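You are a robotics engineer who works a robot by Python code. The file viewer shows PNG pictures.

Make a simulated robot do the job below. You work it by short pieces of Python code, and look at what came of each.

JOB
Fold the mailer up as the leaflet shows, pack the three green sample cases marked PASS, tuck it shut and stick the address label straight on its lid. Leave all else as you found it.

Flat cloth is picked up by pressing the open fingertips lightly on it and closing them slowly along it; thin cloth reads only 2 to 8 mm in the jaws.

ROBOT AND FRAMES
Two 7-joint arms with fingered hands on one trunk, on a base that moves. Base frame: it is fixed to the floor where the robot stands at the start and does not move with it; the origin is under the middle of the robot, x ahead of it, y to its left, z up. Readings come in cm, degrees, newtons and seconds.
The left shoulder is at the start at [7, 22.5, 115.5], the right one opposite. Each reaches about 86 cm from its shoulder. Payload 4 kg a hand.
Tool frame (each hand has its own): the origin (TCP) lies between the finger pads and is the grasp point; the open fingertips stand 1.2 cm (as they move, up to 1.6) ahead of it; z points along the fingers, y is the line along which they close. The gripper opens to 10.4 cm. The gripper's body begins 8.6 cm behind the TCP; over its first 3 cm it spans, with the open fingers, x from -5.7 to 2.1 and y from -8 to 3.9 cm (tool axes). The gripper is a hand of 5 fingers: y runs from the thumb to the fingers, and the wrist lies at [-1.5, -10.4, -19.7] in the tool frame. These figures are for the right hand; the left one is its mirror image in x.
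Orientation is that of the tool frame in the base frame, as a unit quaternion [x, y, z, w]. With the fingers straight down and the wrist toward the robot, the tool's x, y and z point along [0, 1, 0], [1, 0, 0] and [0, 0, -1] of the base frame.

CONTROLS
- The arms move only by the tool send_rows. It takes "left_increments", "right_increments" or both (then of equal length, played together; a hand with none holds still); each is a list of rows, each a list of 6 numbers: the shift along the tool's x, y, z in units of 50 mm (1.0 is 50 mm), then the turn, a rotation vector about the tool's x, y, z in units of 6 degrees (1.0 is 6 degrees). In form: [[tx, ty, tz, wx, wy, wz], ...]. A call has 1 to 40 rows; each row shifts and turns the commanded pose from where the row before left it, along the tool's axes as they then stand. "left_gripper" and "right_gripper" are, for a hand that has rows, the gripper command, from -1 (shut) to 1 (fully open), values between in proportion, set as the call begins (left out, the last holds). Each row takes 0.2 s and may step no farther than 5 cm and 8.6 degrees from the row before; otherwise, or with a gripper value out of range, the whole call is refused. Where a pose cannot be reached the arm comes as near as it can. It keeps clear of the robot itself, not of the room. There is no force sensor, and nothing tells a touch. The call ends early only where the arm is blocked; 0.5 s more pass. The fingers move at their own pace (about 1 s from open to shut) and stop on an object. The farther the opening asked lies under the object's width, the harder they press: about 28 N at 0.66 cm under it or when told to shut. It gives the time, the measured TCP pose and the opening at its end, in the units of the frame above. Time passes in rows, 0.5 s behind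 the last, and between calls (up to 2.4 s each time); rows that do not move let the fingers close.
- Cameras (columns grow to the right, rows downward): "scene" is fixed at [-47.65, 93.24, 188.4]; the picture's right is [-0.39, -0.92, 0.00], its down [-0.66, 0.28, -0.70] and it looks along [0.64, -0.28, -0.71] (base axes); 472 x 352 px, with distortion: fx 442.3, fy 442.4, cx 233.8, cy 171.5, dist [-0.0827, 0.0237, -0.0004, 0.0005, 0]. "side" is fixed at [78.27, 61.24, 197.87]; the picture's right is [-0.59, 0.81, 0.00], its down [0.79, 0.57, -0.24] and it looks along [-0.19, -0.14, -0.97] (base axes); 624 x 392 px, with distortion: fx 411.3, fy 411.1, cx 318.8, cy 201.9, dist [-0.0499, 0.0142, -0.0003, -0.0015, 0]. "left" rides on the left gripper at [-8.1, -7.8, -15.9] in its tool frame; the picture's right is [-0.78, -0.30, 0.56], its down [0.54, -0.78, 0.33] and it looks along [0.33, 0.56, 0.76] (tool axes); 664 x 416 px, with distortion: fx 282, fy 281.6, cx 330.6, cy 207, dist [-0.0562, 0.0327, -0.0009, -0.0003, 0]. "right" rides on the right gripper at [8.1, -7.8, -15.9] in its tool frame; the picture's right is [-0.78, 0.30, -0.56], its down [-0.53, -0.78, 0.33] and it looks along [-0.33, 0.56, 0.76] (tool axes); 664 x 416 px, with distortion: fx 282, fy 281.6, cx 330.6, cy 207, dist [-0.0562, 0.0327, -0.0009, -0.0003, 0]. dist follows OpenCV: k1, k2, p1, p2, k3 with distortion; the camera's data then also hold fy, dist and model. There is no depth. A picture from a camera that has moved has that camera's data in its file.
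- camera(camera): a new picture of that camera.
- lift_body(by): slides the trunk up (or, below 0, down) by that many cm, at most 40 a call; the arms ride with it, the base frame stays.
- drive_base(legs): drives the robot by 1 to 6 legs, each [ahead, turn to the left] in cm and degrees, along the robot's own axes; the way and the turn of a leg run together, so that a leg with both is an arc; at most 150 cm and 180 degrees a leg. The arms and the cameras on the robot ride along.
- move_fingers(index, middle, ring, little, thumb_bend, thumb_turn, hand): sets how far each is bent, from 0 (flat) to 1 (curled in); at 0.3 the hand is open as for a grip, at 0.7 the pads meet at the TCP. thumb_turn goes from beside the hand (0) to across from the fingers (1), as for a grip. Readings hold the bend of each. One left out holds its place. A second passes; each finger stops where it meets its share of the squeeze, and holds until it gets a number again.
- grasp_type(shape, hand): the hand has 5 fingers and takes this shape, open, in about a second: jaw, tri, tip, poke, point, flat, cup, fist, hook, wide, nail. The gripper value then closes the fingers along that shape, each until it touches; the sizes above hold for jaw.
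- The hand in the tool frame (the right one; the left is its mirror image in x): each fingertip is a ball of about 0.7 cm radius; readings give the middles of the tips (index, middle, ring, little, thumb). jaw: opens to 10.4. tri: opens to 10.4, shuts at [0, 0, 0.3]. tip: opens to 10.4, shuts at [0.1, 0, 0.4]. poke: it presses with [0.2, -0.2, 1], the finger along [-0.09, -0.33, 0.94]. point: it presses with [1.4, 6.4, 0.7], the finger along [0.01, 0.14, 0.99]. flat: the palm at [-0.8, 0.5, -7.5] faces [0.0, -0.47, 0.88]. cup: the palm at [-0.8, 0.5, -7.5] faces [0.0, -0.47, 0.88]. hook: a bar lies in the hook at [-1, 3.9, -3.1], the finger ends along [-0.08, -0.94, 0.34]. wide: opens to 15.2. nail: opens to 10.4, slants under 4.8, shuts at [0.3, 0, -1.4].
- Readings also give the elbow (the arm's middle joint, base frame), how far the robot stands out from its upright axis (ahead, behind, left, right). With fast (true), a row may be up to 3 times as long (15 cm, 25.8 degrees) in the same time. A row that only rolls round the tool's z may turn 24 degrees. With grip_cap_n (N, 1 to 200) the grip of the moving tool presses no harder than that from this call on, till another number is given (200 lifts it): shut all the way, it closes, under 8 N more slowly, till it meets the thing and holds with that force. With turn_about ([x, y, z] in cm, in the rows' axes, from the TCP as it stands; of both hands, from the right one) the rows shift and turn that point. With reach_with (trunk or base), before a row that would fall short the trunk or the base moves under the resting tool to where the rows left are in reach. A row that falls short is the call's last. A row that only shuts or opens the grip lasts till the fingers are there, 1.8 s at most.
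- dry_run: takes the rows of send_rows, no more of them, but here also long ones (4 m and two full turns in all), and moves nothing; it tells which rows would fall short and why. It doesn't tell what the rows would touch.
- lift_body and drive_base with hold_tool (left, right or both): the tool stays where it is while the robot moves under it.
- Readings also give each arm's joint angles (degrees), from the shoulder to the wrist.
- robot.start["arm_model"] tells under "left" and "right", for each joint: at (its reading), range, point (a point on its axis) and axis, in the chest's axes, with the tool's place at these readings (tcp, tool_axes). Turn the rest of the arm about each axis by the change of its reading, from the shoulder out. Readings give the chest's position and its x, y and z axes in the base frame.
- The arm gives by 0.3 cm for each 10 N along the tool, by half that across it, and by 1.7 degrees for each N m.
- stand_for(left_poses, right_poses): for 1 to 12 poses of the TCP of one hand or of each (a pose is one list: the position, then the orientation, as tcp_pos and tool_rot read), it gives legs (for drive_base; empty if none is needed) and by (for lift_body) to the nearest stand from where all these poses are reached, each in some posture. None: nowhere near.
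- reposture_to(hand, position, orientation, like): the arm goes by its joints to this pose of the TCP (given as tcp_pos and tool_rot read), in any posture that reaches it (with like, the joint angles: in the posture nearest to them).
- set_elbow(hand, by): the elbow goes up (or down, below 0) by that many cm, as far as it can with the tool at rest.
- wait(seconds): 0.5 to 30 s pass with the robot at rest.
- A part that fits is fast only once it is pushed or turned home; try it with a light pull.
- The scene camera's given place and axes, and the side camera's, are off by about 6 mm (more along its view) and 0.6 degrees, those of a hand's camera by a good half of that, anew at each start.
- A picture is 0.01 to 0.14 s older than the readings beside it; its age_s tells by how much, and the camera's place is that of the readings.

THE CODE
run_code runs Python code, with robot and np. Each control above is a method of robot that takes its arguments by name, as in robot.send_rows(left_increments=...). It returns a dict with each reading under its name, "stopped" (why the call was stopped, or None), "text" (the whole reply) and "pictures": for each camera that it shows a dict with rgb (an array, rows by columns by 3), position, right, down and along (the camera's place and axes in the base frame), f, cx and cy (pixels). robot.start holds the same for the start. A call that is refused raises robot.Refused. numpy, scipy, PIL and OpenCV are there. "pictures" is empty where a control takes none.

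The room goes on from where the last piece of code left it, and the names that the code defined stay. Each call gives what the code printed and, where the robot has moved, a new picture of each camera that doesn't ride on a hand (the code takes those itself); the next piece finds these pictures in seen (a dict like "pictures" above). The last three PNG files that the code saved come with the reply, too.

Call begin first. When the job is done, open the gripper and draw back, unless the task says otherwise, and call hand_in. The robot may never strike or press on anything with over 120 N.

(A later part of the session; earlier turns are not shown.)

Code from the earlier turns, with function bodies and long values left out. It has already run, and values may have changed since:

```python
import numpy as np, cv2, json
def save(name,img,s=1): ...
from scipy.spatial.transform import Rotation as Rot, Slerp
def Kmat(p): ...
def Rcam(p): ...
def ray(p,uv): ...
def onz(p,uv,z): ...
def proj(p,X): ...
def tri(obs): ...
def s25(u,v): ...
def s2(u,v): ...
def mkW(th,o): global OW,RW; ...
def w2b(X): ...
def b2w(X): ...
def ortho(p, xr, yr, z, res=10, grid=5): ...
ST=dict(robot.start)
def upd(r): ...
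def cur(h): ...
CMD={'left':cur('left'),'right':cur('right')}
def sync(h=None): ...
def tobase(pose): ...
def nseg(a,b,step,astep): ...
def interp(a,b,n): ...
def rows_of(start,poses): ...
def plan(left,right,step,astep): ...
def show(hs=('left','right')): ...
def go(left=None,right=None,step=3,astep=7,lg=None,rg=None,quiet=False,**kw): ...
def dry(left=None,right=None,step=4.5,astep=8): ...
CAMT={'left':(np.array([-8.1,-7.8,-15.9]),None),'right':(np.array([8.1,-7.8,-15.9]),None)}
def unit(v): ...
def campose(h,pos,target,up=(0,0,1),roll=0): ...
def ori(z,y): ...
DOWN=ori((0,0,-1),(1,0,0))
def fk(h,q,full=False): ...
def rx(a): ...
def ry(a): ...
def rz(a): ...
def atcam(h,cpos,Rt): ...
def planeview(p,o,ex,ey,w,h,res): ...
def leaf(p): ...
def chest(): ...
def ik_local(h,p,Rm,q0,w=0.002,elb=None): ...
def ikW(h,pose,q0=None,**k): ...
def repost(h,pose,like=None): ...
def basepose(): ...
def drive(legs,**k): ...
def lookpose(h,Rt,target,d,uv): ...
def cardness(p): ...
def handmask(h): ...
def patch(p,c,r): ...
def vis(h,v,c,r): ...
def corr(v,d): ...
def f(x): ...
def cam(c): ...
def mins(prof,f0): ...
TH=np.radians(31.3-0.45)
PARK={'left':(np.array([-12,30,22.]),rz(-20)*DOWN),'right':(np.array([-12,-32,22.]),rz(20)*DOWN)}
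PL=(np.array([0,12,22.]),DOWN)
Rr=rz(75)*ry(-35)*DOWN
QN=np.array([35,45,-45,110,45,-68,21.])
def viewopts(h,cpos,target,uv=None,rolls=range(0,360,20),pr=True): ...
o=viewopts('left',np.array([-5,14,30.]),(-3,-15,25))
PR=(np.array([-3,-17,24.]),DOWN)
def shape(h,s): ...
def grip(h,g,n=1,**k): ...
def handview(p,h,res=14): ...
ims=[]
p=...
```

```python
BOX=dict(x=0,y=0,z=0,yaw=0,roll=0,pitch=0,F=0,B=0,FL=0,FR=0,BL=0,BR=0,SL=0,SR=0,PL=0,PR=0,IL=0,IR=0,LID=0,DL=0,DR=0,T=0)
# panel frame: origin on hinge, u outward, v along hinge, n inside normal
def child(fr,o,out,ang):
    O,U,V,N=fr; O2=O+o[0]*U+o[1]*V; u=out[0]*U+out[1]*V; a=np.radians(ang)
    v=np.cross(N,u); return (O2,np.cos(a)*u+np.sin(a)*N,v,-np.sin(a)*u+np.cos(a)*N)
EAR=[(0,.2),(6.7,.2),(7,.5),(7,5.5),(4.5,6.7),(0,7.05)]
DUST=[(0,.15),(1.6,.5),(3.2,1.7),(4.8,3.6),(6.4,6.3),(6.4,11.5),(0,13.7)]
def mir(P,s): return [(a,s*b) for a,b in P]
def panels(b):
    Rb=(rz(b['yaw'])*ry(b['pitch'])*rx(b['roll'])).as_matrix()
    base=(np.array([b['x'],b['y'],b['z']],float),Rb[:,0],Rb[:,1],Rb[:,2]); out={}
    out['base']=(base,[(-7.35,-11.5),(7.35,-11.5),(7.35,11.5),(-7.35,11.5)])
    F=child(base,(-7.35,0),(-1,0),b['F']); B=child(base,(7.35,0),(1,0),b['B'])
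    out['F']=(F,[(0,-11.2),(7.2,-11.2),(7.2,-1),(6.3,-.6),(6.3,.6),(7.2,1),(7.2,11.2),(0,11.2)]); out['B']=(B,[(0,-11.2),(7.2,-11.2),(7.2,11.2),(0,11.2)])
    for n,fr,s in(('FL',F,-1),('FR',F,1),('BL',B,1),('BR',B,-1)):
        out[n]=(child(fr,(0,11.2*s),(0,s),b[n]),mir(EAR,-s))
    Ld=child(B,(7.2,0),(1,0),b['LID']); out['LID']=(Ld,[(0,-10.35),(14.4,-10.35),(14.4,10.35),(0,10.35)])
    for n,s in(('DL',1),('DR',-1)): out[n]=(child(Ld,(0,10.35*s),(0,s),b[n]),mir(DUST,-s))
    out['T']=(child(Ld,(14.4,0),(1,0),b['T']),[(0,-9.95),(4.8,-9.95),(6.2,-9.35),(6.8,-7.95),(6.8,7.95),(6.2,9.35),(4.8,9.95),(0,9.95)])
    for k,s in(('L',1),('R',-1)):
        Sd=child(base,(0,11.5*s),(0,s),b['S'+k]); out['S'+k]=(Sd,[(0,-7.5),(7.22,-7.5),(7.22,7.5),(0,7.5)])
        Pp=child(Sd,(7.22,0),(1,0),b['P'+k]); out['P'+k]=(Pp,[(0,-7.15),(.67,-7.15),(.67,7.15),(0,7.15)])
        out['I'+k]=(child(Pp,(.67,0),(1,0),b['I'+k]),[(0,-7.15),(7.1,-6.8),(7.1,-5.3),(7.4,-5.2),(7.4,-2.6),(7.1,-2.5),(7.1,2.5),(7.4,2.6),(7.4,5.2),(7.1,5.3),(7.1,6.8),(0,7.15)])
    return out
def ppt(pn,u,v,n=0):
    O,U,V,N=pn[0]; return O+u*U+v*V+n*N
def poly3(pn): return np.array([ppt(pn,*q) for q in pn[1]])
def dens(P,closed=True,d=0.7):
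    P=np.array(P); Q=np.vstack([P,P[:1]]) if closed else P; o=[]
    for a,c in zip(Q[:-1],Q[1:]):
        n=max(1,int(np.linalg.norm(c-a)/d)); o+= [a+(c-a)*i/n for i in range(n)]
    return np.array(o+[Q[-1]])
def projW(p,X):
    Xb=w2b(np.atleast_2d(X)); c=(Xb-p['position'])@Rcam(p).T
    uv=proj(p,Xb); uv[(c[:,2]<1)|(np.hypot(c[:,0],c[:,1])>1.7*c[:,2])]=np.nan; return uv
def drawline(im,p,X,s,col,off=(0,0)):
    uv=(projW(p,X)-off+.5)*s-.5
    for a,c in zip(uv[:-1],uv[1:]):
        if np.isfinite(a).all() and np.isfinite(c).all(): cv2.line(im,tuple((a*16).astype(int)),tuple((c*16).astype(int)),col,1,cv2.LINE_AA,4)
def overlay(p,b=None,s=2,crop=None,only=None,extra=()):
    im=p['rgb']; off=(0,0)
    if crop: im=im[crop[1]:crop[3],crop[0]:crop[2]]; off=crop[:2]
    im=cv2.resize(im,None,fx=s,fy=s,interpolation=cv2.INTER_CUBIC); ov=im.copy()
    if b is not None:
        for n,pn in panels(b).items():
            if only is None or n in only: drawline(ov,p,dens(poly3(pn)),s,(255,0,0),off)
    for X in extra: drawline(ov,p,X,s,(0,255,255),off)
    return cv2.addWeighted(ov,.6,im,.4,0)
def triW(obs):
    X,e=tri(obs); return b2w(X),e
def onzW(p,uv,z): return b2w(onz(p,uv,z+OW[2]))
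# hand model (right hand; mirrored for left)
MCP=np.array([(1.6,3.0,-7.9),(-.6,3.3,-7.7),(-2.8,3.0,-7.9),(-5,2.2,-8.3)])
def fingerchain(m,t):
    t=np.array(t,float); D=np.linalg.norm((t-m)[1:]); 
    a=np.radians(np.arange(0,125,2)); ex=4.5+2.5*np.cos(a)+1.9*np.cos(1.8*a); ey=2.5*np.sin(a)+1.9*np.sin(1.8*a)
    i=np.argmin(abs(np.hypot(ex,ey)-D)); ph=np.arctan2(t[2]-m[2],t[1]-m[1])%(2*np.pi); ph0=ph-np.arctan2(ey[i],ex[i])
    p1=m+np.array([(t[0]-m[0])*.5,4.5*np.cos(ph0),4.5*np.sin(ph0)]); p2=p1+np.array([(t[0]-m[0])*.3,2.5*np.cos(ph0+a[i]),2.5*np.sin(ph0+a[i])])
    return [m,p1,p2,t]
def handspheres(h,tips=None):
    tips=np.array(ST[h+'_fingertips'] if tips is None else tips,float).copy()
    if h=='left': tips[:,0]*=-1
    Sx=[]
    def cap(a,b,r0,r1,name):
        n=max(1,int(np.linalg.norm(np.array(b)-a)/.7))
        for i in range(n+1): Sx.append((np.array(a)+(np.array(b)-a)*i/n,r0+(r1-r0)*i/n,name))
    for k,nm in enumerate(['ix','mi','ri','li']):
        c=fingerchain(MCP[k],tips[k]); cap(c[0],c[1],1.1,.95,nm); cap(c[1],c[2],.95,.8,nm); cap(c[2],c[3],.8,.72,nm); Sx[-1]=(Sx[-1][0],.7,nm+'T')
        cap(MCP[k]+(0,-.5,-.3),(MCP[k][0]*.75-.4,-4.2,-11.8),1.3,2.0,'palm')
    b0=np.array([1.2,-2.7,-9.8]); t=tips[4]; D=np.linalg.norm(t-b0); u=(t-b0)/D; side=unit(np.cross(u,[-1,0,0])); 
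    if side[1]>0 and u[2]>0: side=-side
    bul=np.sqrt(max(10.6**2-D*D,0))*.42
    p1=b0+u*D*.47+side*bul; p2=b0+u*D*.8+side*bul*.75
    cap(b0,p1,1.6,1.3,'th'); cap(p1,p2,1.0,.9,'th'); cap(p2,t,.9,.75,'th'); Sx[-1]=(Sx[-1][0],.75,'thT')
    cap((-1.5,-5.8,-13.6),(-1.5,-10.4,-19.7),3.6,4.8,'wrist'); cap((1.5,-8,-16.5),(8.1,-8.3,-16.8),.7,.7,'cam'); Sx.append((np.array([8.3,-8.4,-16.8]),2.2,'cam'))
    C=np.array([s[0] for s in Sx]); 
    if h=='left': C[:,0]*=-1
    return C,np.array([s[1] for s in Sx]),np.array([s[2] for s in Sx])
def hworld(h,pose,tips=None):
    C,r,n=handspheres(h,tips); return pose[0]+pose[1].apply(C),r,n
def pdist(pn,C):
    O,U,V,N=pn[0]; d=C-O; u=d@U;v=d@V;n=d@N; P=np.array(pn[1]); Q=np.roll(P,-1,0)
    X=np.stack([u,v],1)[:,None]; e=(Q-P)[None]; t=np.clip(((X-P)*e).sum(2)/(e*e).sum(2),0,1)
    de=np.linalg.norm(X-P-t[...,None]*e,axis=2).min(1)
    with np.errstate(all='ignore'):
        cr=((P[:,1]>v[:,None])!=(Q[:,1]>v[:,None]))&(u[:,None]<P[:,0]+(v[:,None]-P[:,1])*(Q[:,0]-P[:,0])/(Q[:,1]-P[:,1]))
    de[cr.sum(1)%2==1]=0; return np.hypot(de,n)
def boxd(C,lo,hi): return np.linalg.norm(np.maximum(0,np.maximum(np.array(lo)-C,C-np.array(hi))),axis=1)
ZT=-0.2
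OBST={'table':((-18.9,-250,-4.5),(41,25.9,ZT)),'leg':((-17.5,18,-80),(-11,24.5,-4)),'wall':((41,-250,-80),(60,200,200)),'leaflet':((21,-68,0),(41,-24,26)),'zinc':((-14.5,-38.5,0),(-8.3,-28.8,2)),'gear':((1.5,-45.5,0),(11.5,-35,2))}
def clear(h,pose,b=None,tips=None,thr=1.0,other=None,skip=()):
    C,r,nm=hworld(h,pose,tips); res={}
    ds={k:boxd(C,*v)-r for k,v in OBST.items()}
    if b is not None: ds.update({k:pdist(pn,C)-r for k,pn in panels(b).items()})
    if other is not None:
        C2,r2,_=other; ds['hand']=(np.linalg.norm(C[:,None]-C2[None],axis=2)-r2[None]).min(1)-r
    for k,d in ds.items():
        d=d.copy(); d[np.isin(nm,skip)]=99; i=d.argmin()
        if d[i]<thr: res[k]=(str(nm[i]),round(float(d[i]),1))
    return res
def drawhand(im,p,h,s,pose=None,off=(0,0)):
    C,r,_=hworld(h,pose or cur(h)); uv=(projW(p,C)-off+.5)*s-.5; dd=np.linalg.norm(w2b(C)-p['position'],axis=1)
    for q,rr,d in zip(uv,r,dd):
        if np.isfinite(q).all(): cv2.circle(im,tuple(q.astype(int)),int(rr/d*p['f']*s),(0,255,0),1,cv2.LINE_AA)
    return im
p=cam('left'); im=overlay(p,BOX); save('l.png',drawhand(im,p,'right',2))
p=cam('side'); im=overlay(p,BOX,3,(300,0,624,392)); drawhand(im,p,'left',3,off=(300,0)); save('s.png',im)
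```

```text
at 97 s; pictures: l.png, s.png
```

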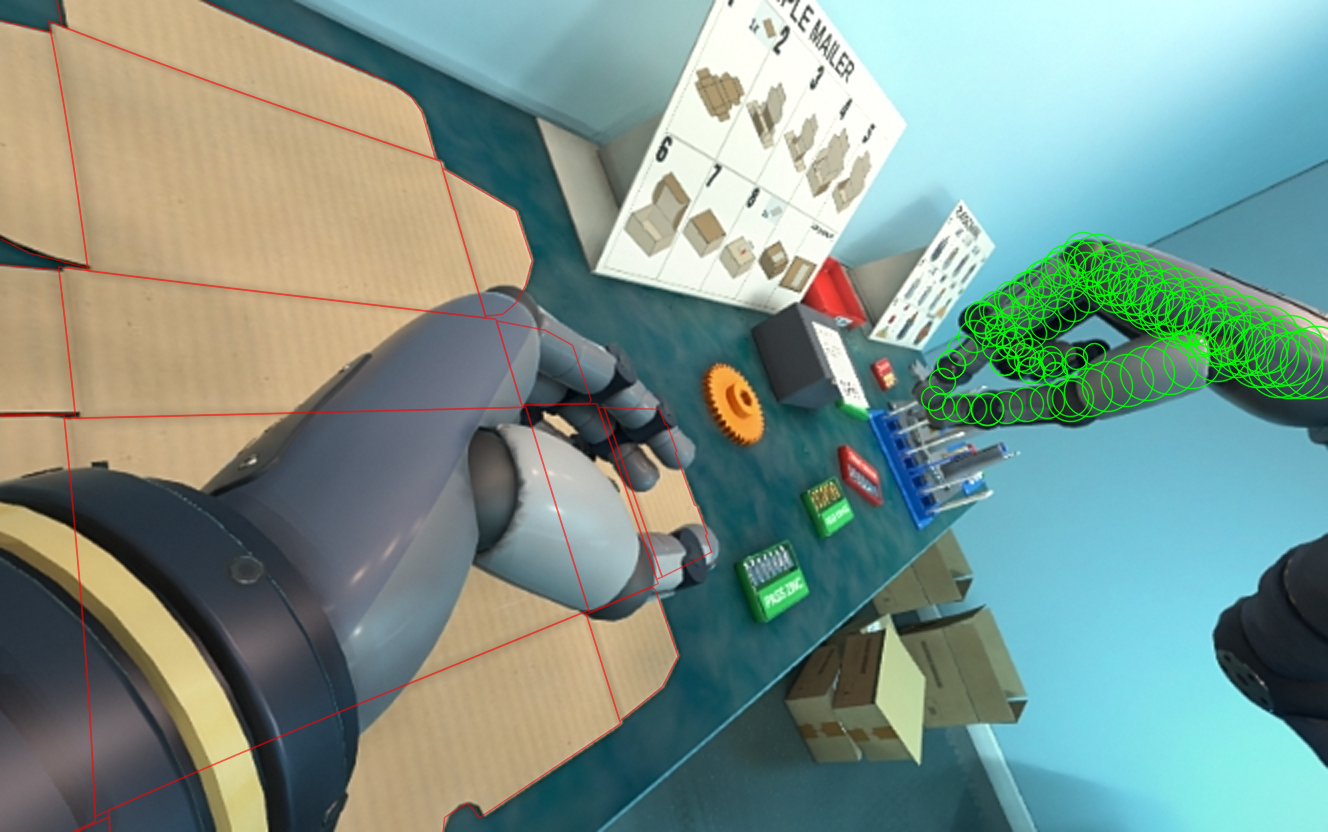

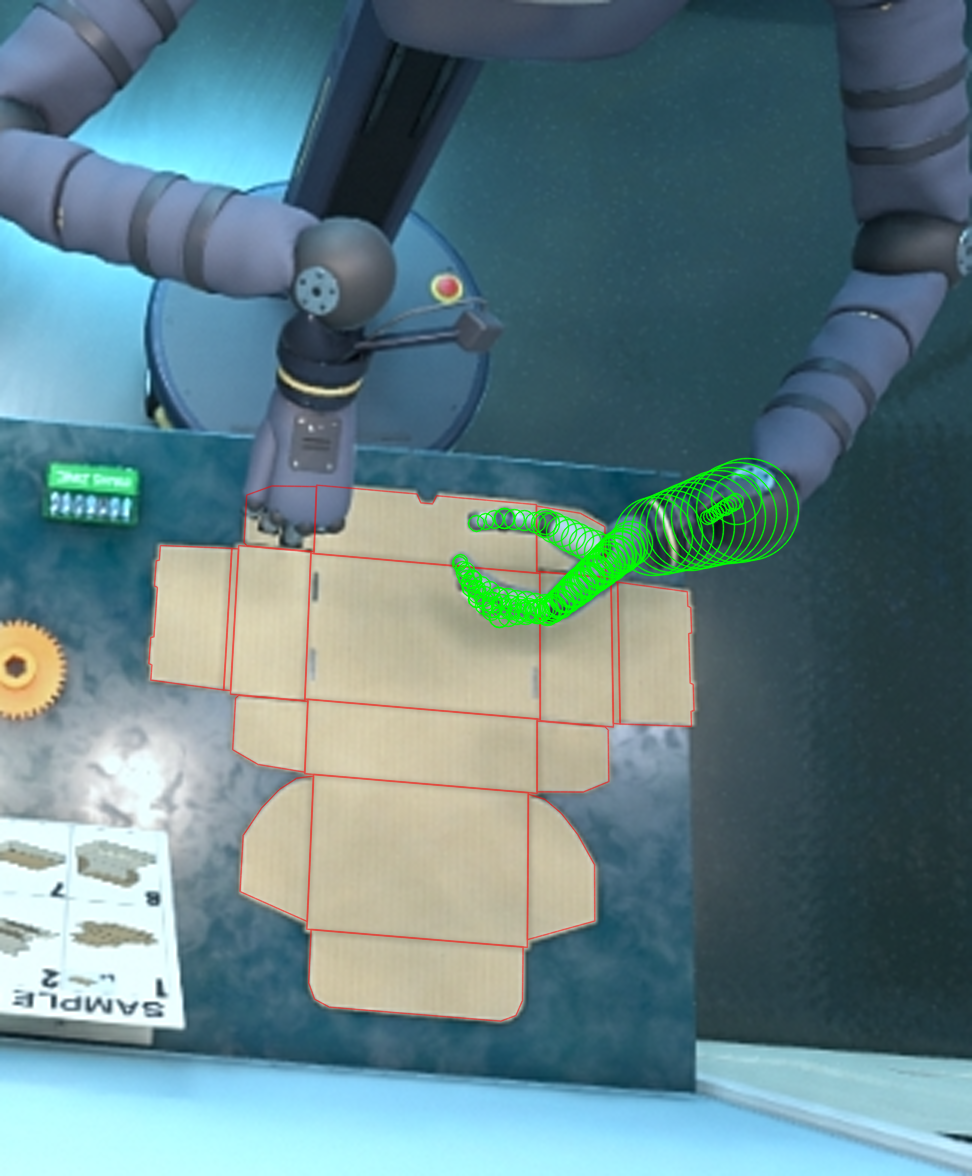

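```python
go(left=PARK['left'],step=4,quiet=True)
shape('right','jaw'); grip('right',0.7,2)
RH=rz(70)*DOWN
def tipsW(h):
    p,r=cur(h); return p+r.apply(np.array(ST[h+'_fingertips']))
go(right=[(np.array([0,-2,14.]),RH),(np.array([0,-2,2.5]),RH)],step=3)
print(tipsW('right'))
for z in(1.6,1.3,1.1,0.9):
    go(right=(np.array([0,-2,z]),RH),step=.4,quiet=True); print(z,cur('right')[0],tipsW('right')[:,2],np.array(ST['right_fingertips'])[:,2],ST['right_bend'])
```

```text
right pos [-0.03 -2.13  2.34] err [-0.03 -0.13 -0.16] aerr 0.4 open 9.16 q [53, 21, -65, 70, 74, -55, -32] elb [-25. -33.  25.]
[[ 1.11  2.63  1.77]
 [ 2.7   2.41  1.93]
 [ 4.23  1.81  2.28]
 [ 5.75  1.3   3.96]
 [-1.85 -7.07  2.07]]
1.6 [-0.15 -2.13  1.41] [0.84 1.   1.35 3.03 1.14] [ 0.55  0.39  0.03 -1.66  0.29] [0.35, 0.36, 0.36, 0.37, 0.36, 0.98]
1.3 [-0.01 -2.16  1.29] [0.72 0.88 1.23 2.91 1.02] [ 0.55  0.39  0.03 -1.66  0.29] [0.35, 0.36, 0.36, 0.37, 0.36, 0.98]
1.1 [ 0.01 -2.08  1.1 ] [0.6  0.71 1.07 2.75 0.81] [ 0.5   0.39  0.03 -1.66  0.29] [0.35, 0.36, 0.36, 0.37, 0.36, 0.98]
0.9 [-0.02 -2.06  1.02] [0.63 0.73 1.02 2.71 0.7 ] [ 0.42  0.32  0.03 -1.66  0.29] [0.36, 0.36, 0.36, 0.37, 0.36, 0.98]
at 109 s; pictures: scene, side
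```

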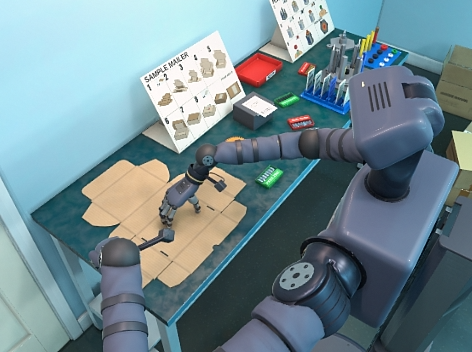

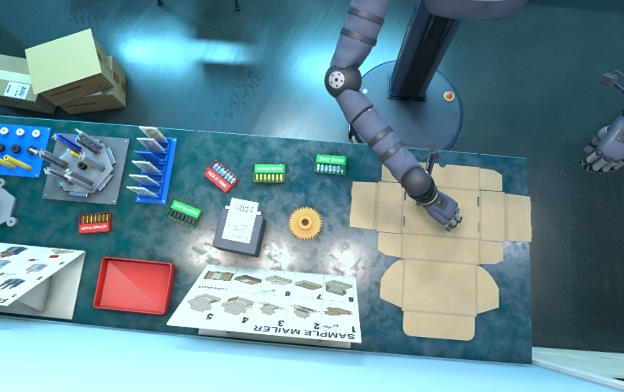

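```python
def look(b=None,hands=(),s=2,sidecrop=(330,90,624,392),scenecrop=(20,100,300,352),both=True):
    b=BOX if b is None else b
    a=overlay(cam('side'),b,3,sidecrop); c=overlay(cam('scene'),b,3,scenecrop)
    H=max(a.shape[0],c.shape[0]); pad=lambda i:np.vstack([i,np.zeros((H-i.shape[0],i.shape[1],3),np.uint8)])
    if both: save('fx.png',np.hstack([pad(a),pad(c)]))
    for h in hands: save(h+'.png',overlay(cam(h),b,s))
go(right=(np.array([0,-2,0.8]),RH),step=.4,quiet=True)
go(right=(np.array([-1.5,2,0.8]),RH),step=.7)
print(tipsW('right'))
BOX.update(x=-1.5,y=4); look(hands=['right'])
```

```text
right pos [-1.47  1.74  1.03] err [ 0.03 -0.26  0.23] aerr 0.6 open 8.86 q [52, 18, -66, 70, 69, -52, -28] elb [-25. -31.  24.]
[[-0.28  6.71  0.63]
 [ 1.4   6.26  0.64]
 [ 2.82  5.66  1.06]
 [ 4.32  5.12  2.75]
 [-3.31 -3.18  0.69]]
at 111 s; pictures: scene, side, fx.png, right.png
```

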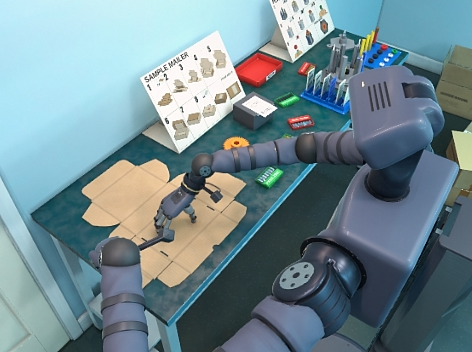

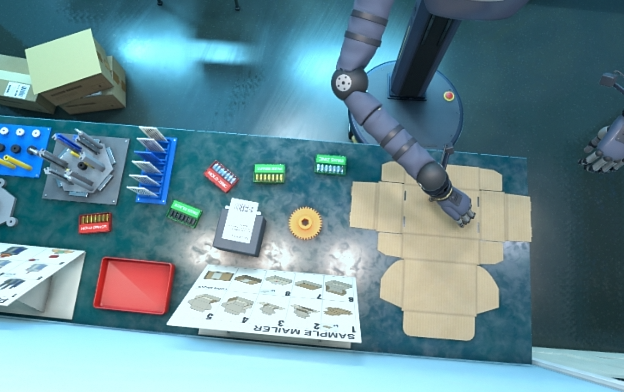

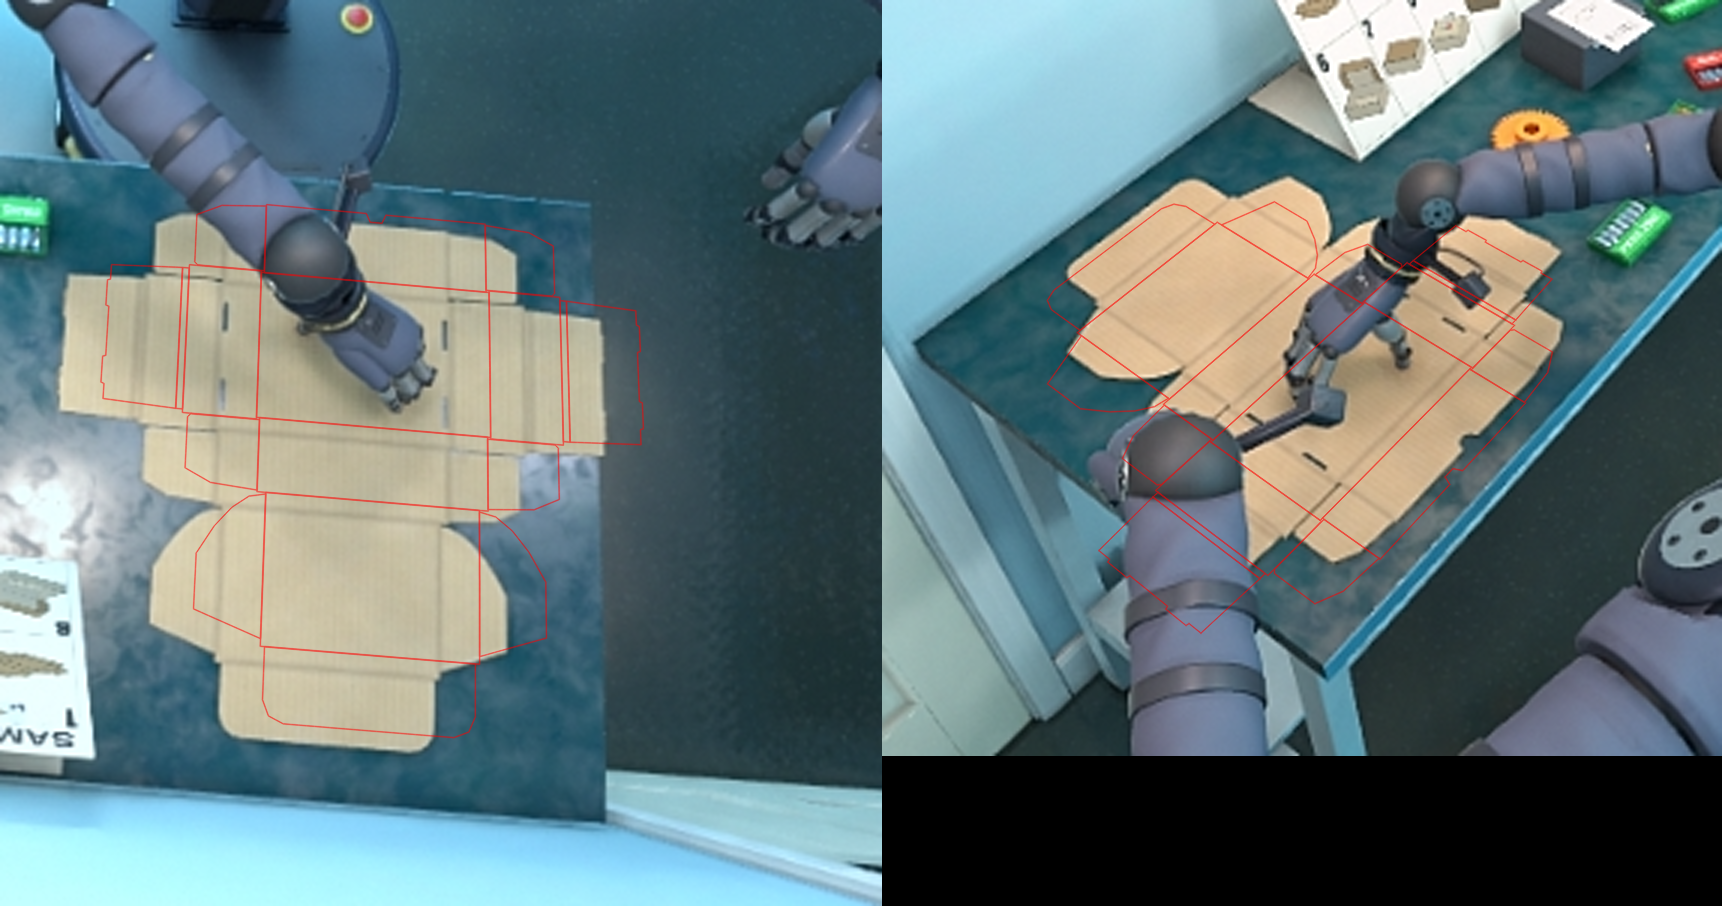

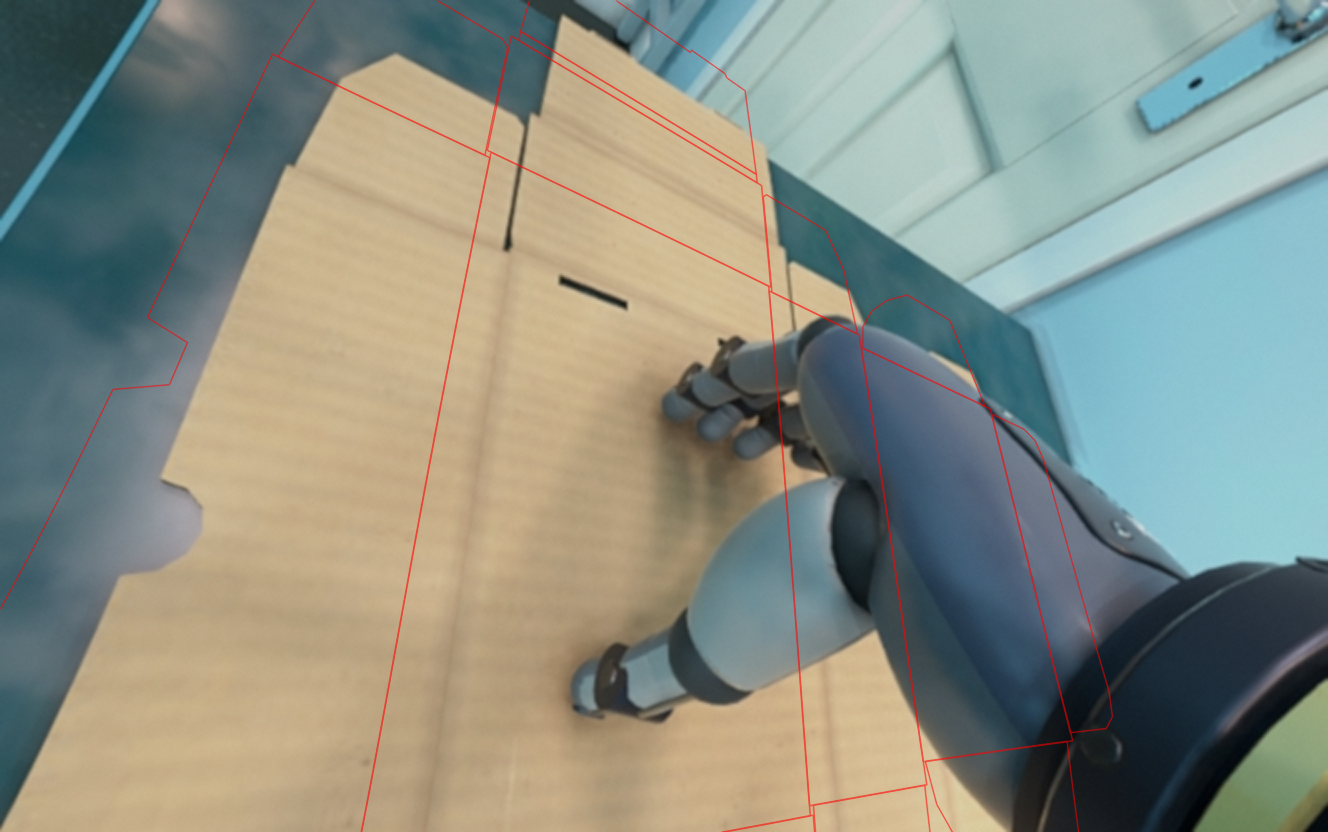

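```python
BOX.update(x=0,y=0)
def fingers(h,**k):
    r=upd(robot.move_fingers(hand=h,**k)); return np.array(ST[h+'_fingertips'])
go(right=(np.array([-1.5,-3,7]),RH),quiet=True)
shape('right','flat')
print(fingers('right',index=.12,middle=.1,ring=.12,little=.15),ST['right_bend'])
```

```text
[[ 0.94  8.25 -1.1 ]
 [-1.1   9.19 -0.76]
 [-3.18  8.42 -1.2 ]
 [-5.06  6.55 -2.5 ]
 [ 4.1   5.58 -4.65]] [0.11, 0.1, 0.12, 0.16, 0.33, 0.05]
at 114 s; pictures: scene, side
```

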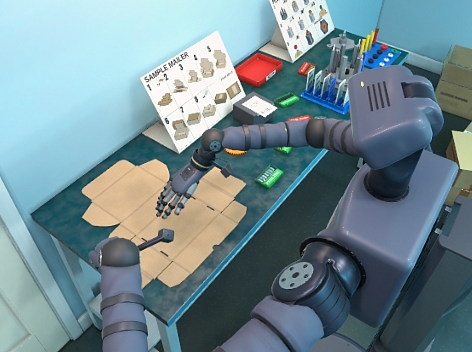

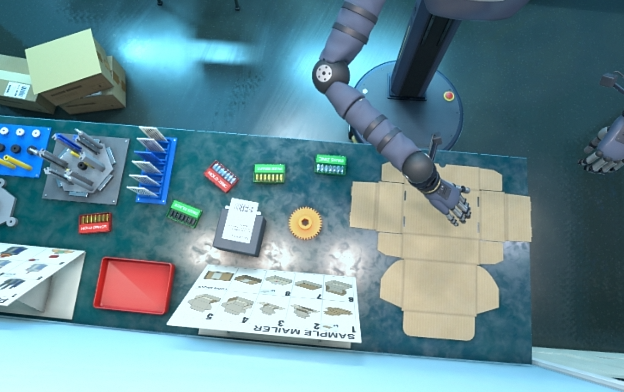

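```python
t=fingers('right',middle=.06)
RF=rz(60)*ry(-12)*DOWN
print(RF.apply(t))
def attip(Rt,tip,pos): return (np.array(pos,float)-Rt.apply(tip),Rt)
PAD=t[:3].mean(0)
go(right=[attip(RF,PAD,(4,0,5)),attip(RF,PAD,(4,0,1.5))],step=2); print(tipsW('right'))
go(right=attip(RF,PAD,(4,0,0.1)),step=.4); print(tipsW('right'))
go(right=attip(RF,PAD,(2.5,4,0.1)),step=.7); print(tipsW('right'))
look()
```

```text
[[ 3.11  7.26  2.79]
 [ 5.58  7.55  3.11]
 [ 6.75  5.33  2.92]
 [ 7.33  2.57  3.81]
 [-1.31  5.94  5.71]]
right pos [-1.3  -6.89 -1.57] err [-0.16 -0.18 -0.13] aerr 0.3 open 3.97 q [40, 31, -59, 78, 76, -37, -35] elb [-32. -38.  22.]
[[ 1.78  0.39  1.19]
 [ 4.26  0.69  1.51]
 [ 5.43 -1.53  1.34]
 [ 6.08 -4.3   2.26]
 [-2.62 -0.93  4.12]]
right pos [-1.19 -6.9  -2.69] err [-0.05 -0.19  0.15] aerr 0.5 open 3.9 q [39, 30, -59, 76, 77, -36, -38] elb [-32. -38.  21.]
[[ 2.16  0.79  0.8 ]
 [ 4.44  0.58  0.66]
 [ 5.4  -1.42  0.3 ]
 [ 6.16 -4.37  1.21]
 [-2.54 -1.01  3.05]]
right pos [-2.67 -2.9  -2.35] err [-0.03 -0.19  0.49] aerr 1.3 open 4.23 q [39, 28, -62, 79, 69, -34, -28] elb [-31. -37.  20.]
[[ 0.69  3.82  0.37]
 [ 2.96  4.53  1.12]
 [ 4.    2.42  0.76]
 [ 4.68 -0.44  1.61]
 [-4.03  2.92  3.47]]
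at 120 s; pictures: scene, side, fx.png
```

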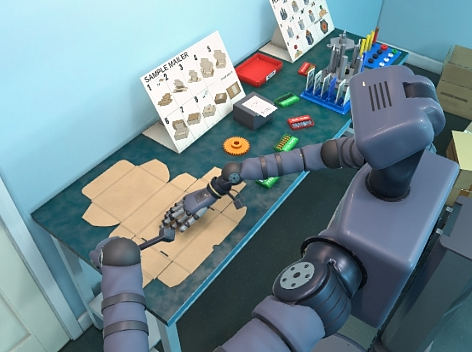

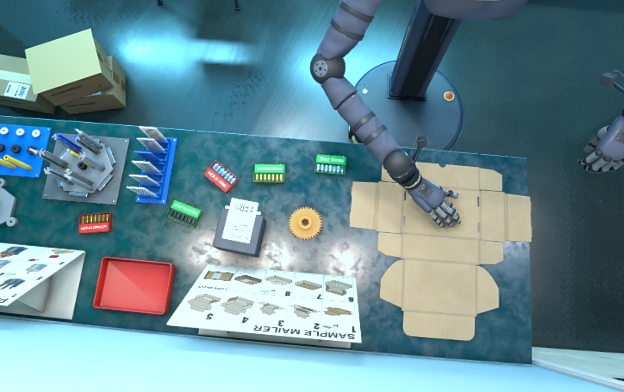

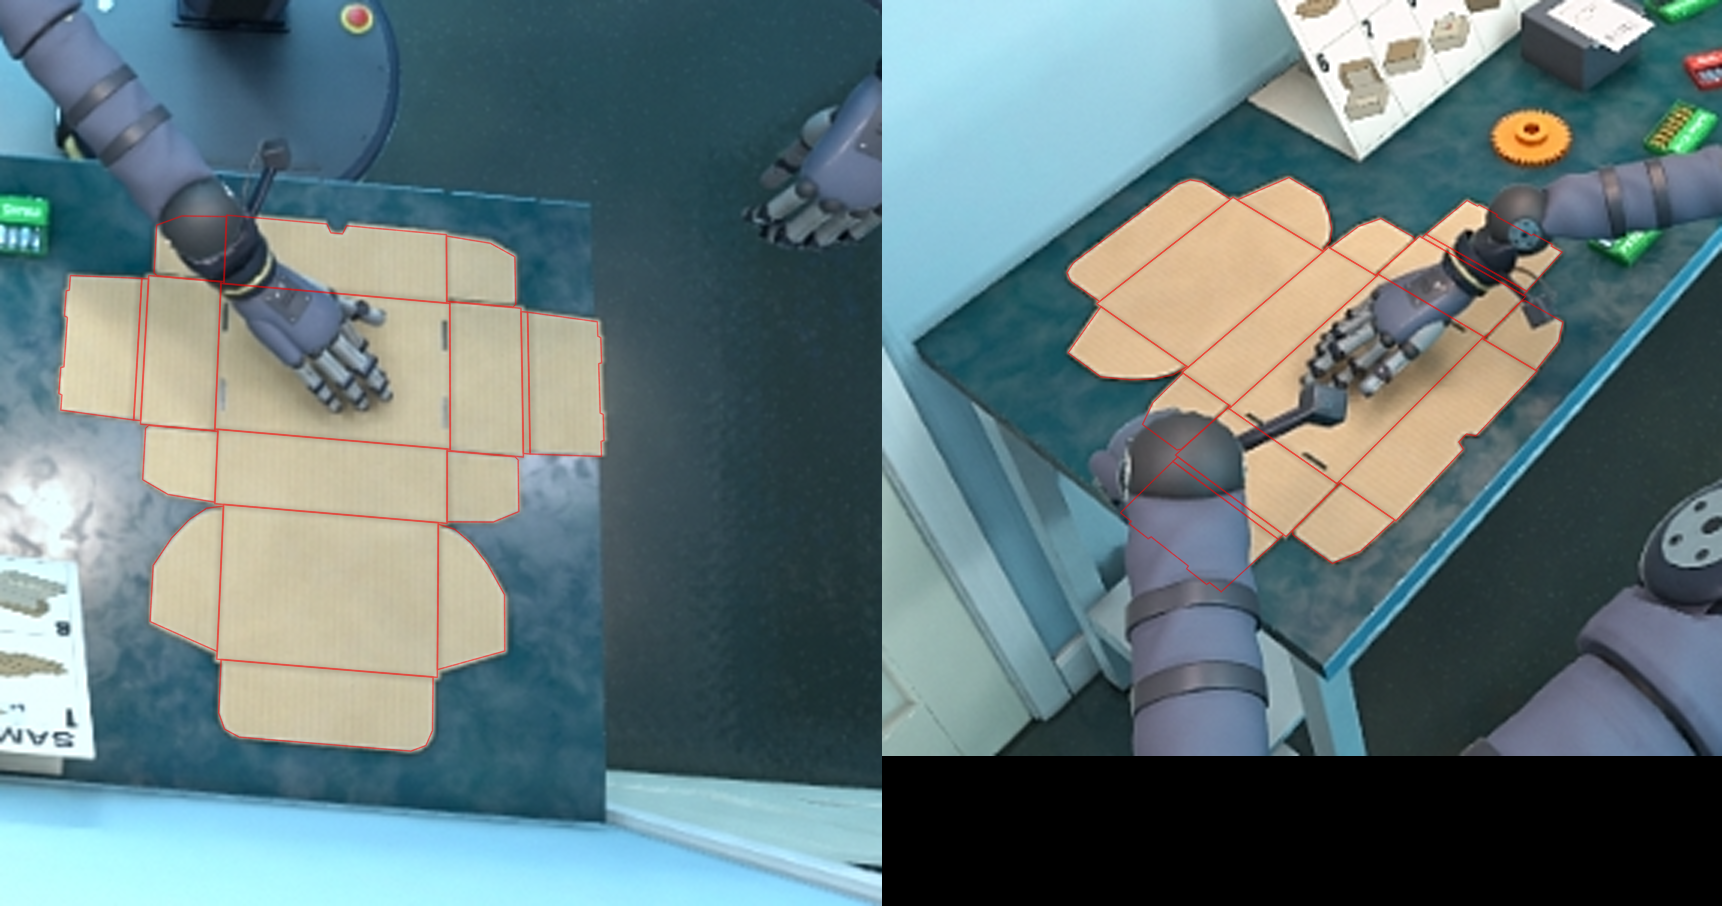

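```python
go(right=attip(RF,PAD,(2.5,4,3)),quiet=True)
RHOLD=rz(90)*ry(-5)*DOWN
go(right=attip(RHOLD,PAD,(4.3,-3,2.5)),quiet=True)
go(right=attip(RHOLD,PAD,(4.3,-3,0.2)),step=.5); print(tipsW('right'))
shape('left','nail'); grip('left',-0.2,3); grip('left',-0.2,1); print(ST['left_fingertips'],ST['left_bend'])
a=cam('left')['rgb'].copy()
print(fingers('left',index=1),ST['left_bend'])
b=cam('left')['rgb']
save('l.png',np.hstack([a[150:380,230:460],b[150:380,230:460]]),3.5)
```

```text
right pos [  3.05 -11.75  -1.64] err [-0.15 -0.07  0.06] aerr 0.5 open 3.93 q [55, 18, -57, 38, 98, -69, -88] elb [-24. -31.  26.]
[[ 2.04 -3.35  0.48]
 [ 4.2  -2.11  0.54]
 [ 6.06 -3.39  0.4 ]
 [ 8.17 -5.45  1.5 ]
 [-1.05 -6.64  3.52]]
[[-0.08, 2.63, -1.43], [0.92, -0.36, -4.75], [2.49, -0.71, -5.46], [3.57, -0.76, -6.11], [-0.11, -2.88, -1.55]] [0.64, 0.93, 0.95, 0.96, 0.41, 1.0]
[[-0.53 -0.31 -3.47]
 [ 0.92 -0.36 -4.75]
 [ 2.49 -0.71 -5.46]
 [ 3.57 -0.76 -6.11]
 [-0.11 -2.88 -1.55]] [0.86, 0.93, 0.95, 0.96, 0.41, 1.0]
at 130 s; pictures: scene, side, l.png
```

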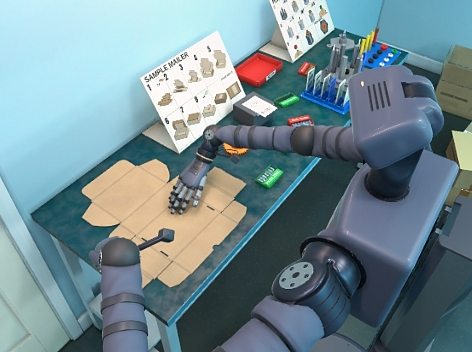

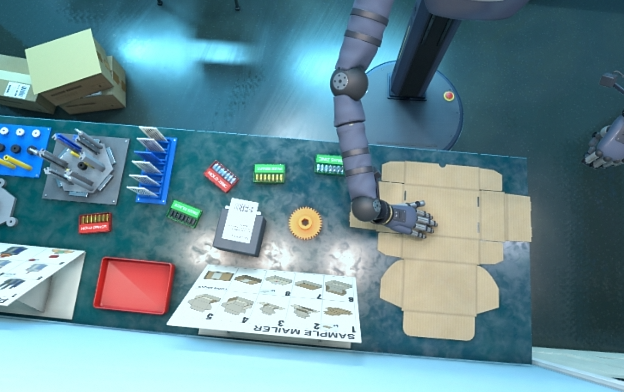

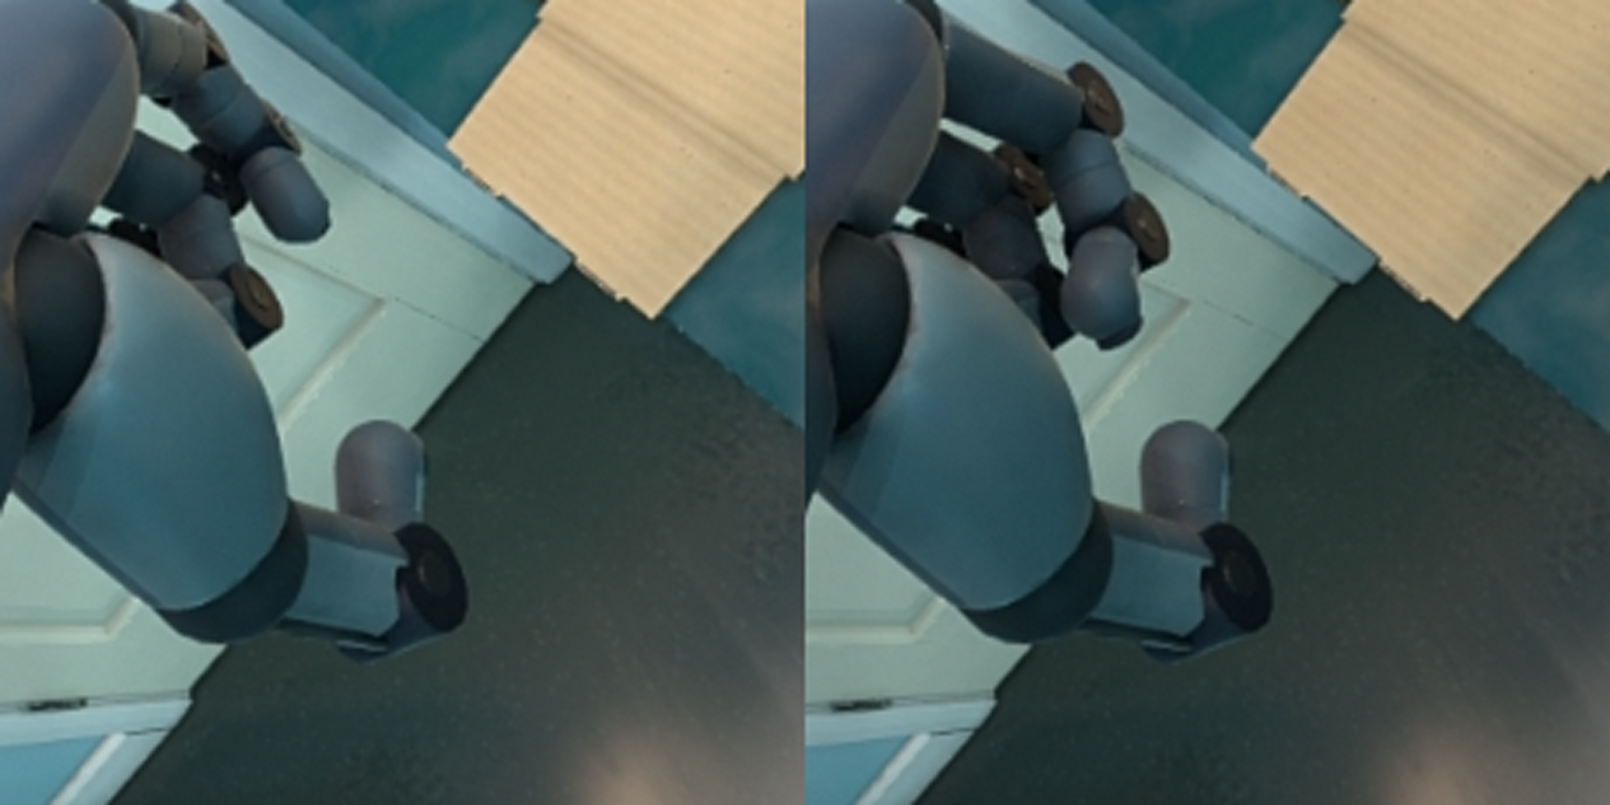

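```python
print(fingers('left',index=1),ST['left_bend'])
TH_=np.array(ST['left_fingertips'][4])
RS=DOWN
P=attip(RS,TH_,(-16.3,7,0.55)); print(clear('left',P,BOX,thr=3,other=hworld('right',cur('right'))))
go(left=[attip(RS,TH_,(-16.3,12,12)),attip(RS,TH_,(-16.3,7,2))],step=3)
for z in(1.2,0.9,0.7,0.5,0.3):
    go(left=attip(RS,TH_,(-16.3,7,z)),step=.4,quiet=True); print(z,cur('left')[0]-CMD['left'][0],tipsW('left')[4])
save('l.png',cam('left')['rgb'],2);save('r.png',cam('right')['rgb'],2)
```

```text
[[-0.59 -0.49 -5.8 ]
 [ 0.92 -0.36 -4.75]
 [ 2.49 -0.71 -5.46]
 [ 3.57 -0.76 -6.11]
 [-0.11 -2.88 -1.55]] [1.0, 0.93, 0.95, 0.96, 0.41, 1.0]
{'table': ('thT', 0.0), 'base': ('mi', 2.8), 'F': ('thT', 1.1), 'FL': ('li', 1.9)}
left pos [-13.53   7.3    0.49] err [-0.11  0.19  0.04] aerr 0.2 open 3.39 q [38, 31, -75, 112, 10, -81, 74] elb [-35.  38.  20.]
1.2 [-0.16  0.29  0.24] [-16.46   7.3    1.43]
0.9 [-0.12  0.14  0.16] [-16.43   7.15   1.05]
0.7 [0.04 0.2  0.14] [-16.26   7.21   0.83]
0.5 [-0.13  0.18  0.2 ] [-16.44   7.19   0.69]
0.3 [0.07 0.23 0.28] [-16.23   7.24   0.57]
at 138 s; pictures: scene, side, l.png, r.png
```

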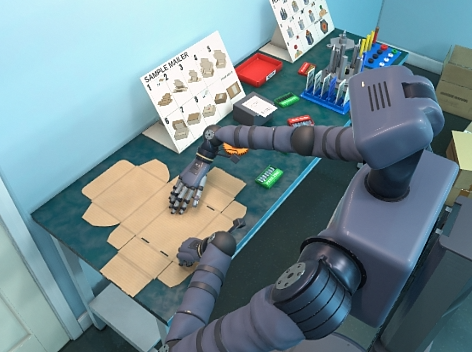

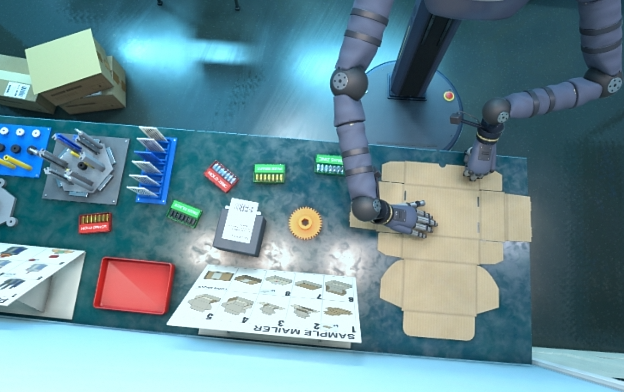

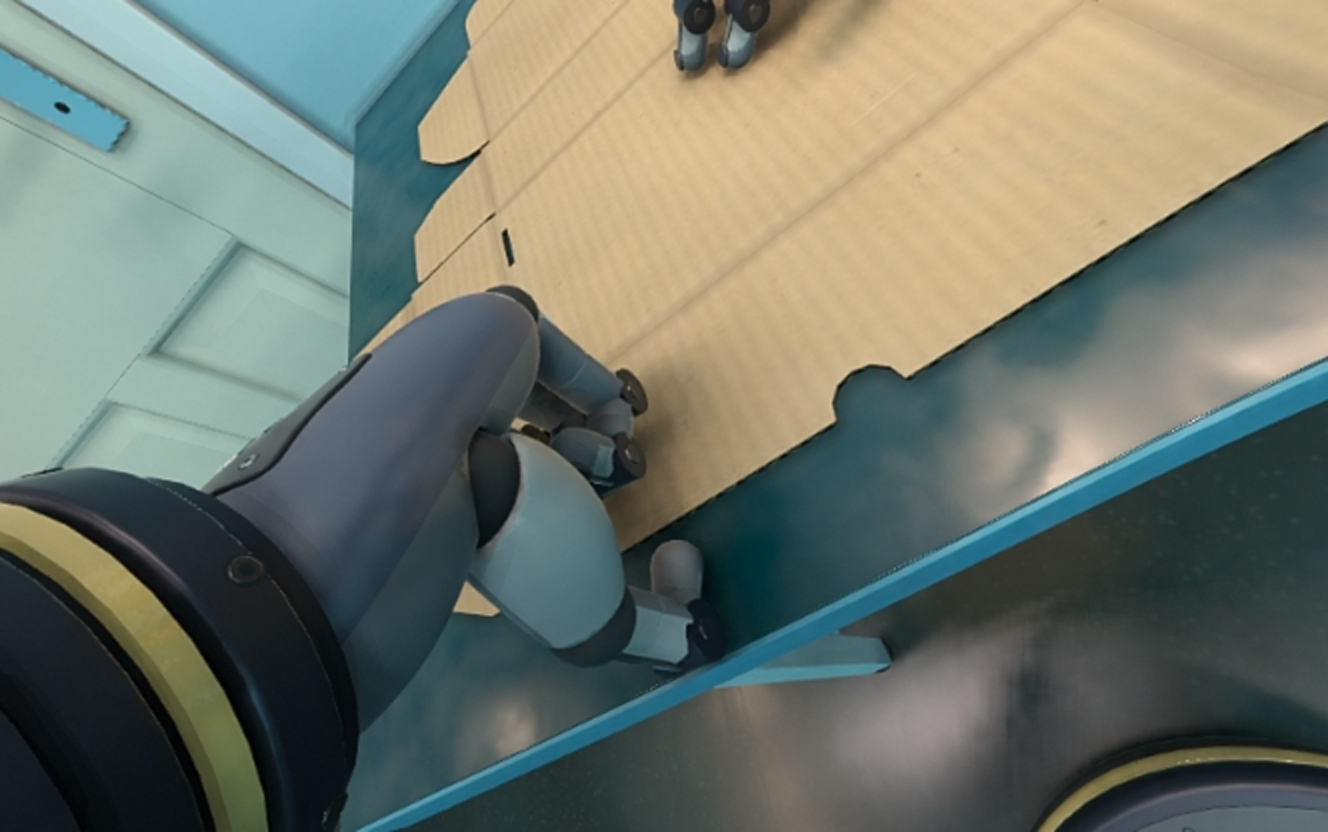

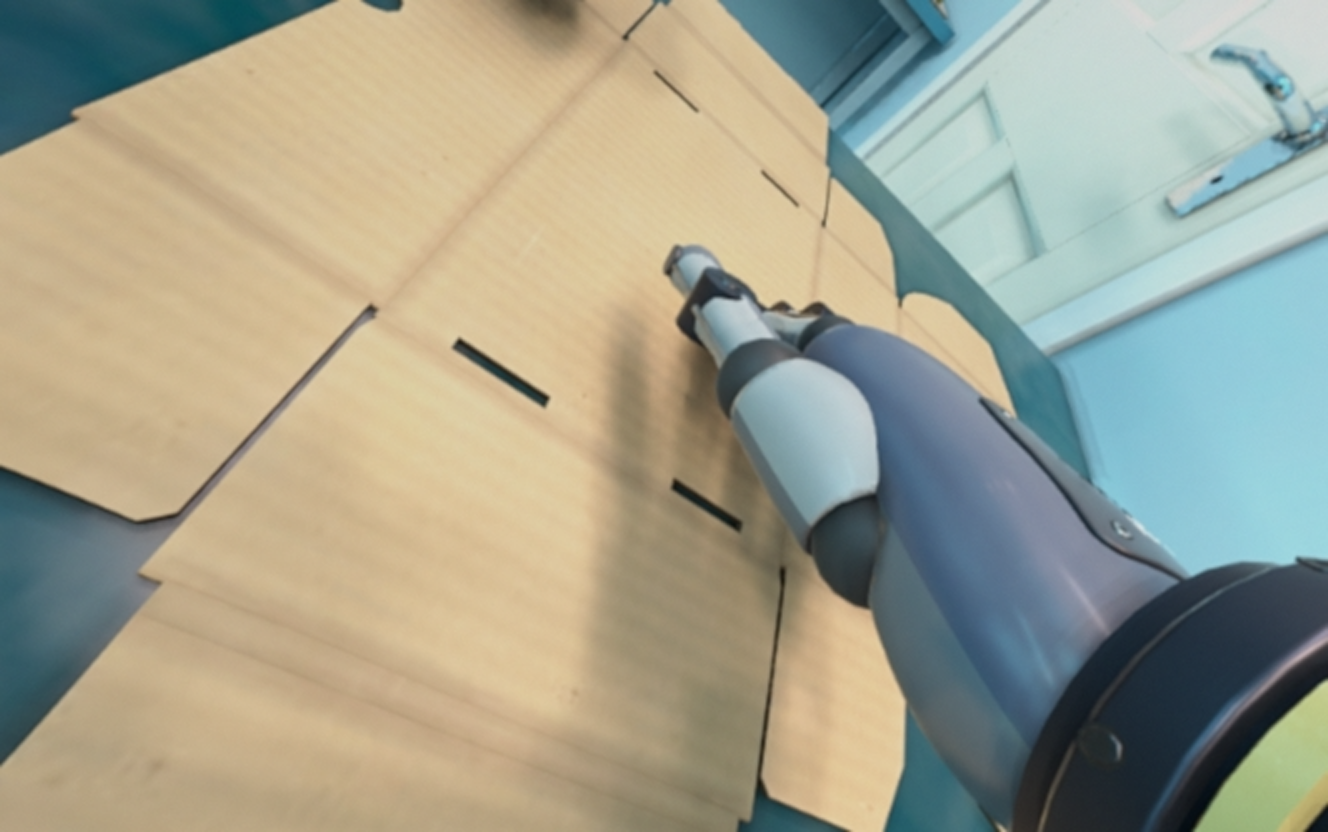

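```python
ims=[]
for x in(-15.3,-14.7,-14.1,-13.5):
    go(left=attip(RS,TH_,(x,7,0.2)),step=.25,quiet=True); print(x,cur('left')[0]-CMD['left'][0],tipsW('left')[4])
    ims.append(overlay(cam('left'),BOX,3,(260,150,500,360)))
save('l.png',np.vstack([np.hstack(ims[:2]),np.hstack(ims[2:])]))
```

```text
-15.3 [-0.05  0.16  0.3 ] [-15.35   7.17   0.5 ]
-14.7 [-0.16  0.12  0.16] [-14.94   7.19   0.32]
-14.1 [-0.27  0.13  0.34] [-14.45   7.19   0.51]
-13.5 [-0.26  0.11  0.26] [-13.84   7.18   0.43]
at 143 s; pictures: scene, side, l.png
```

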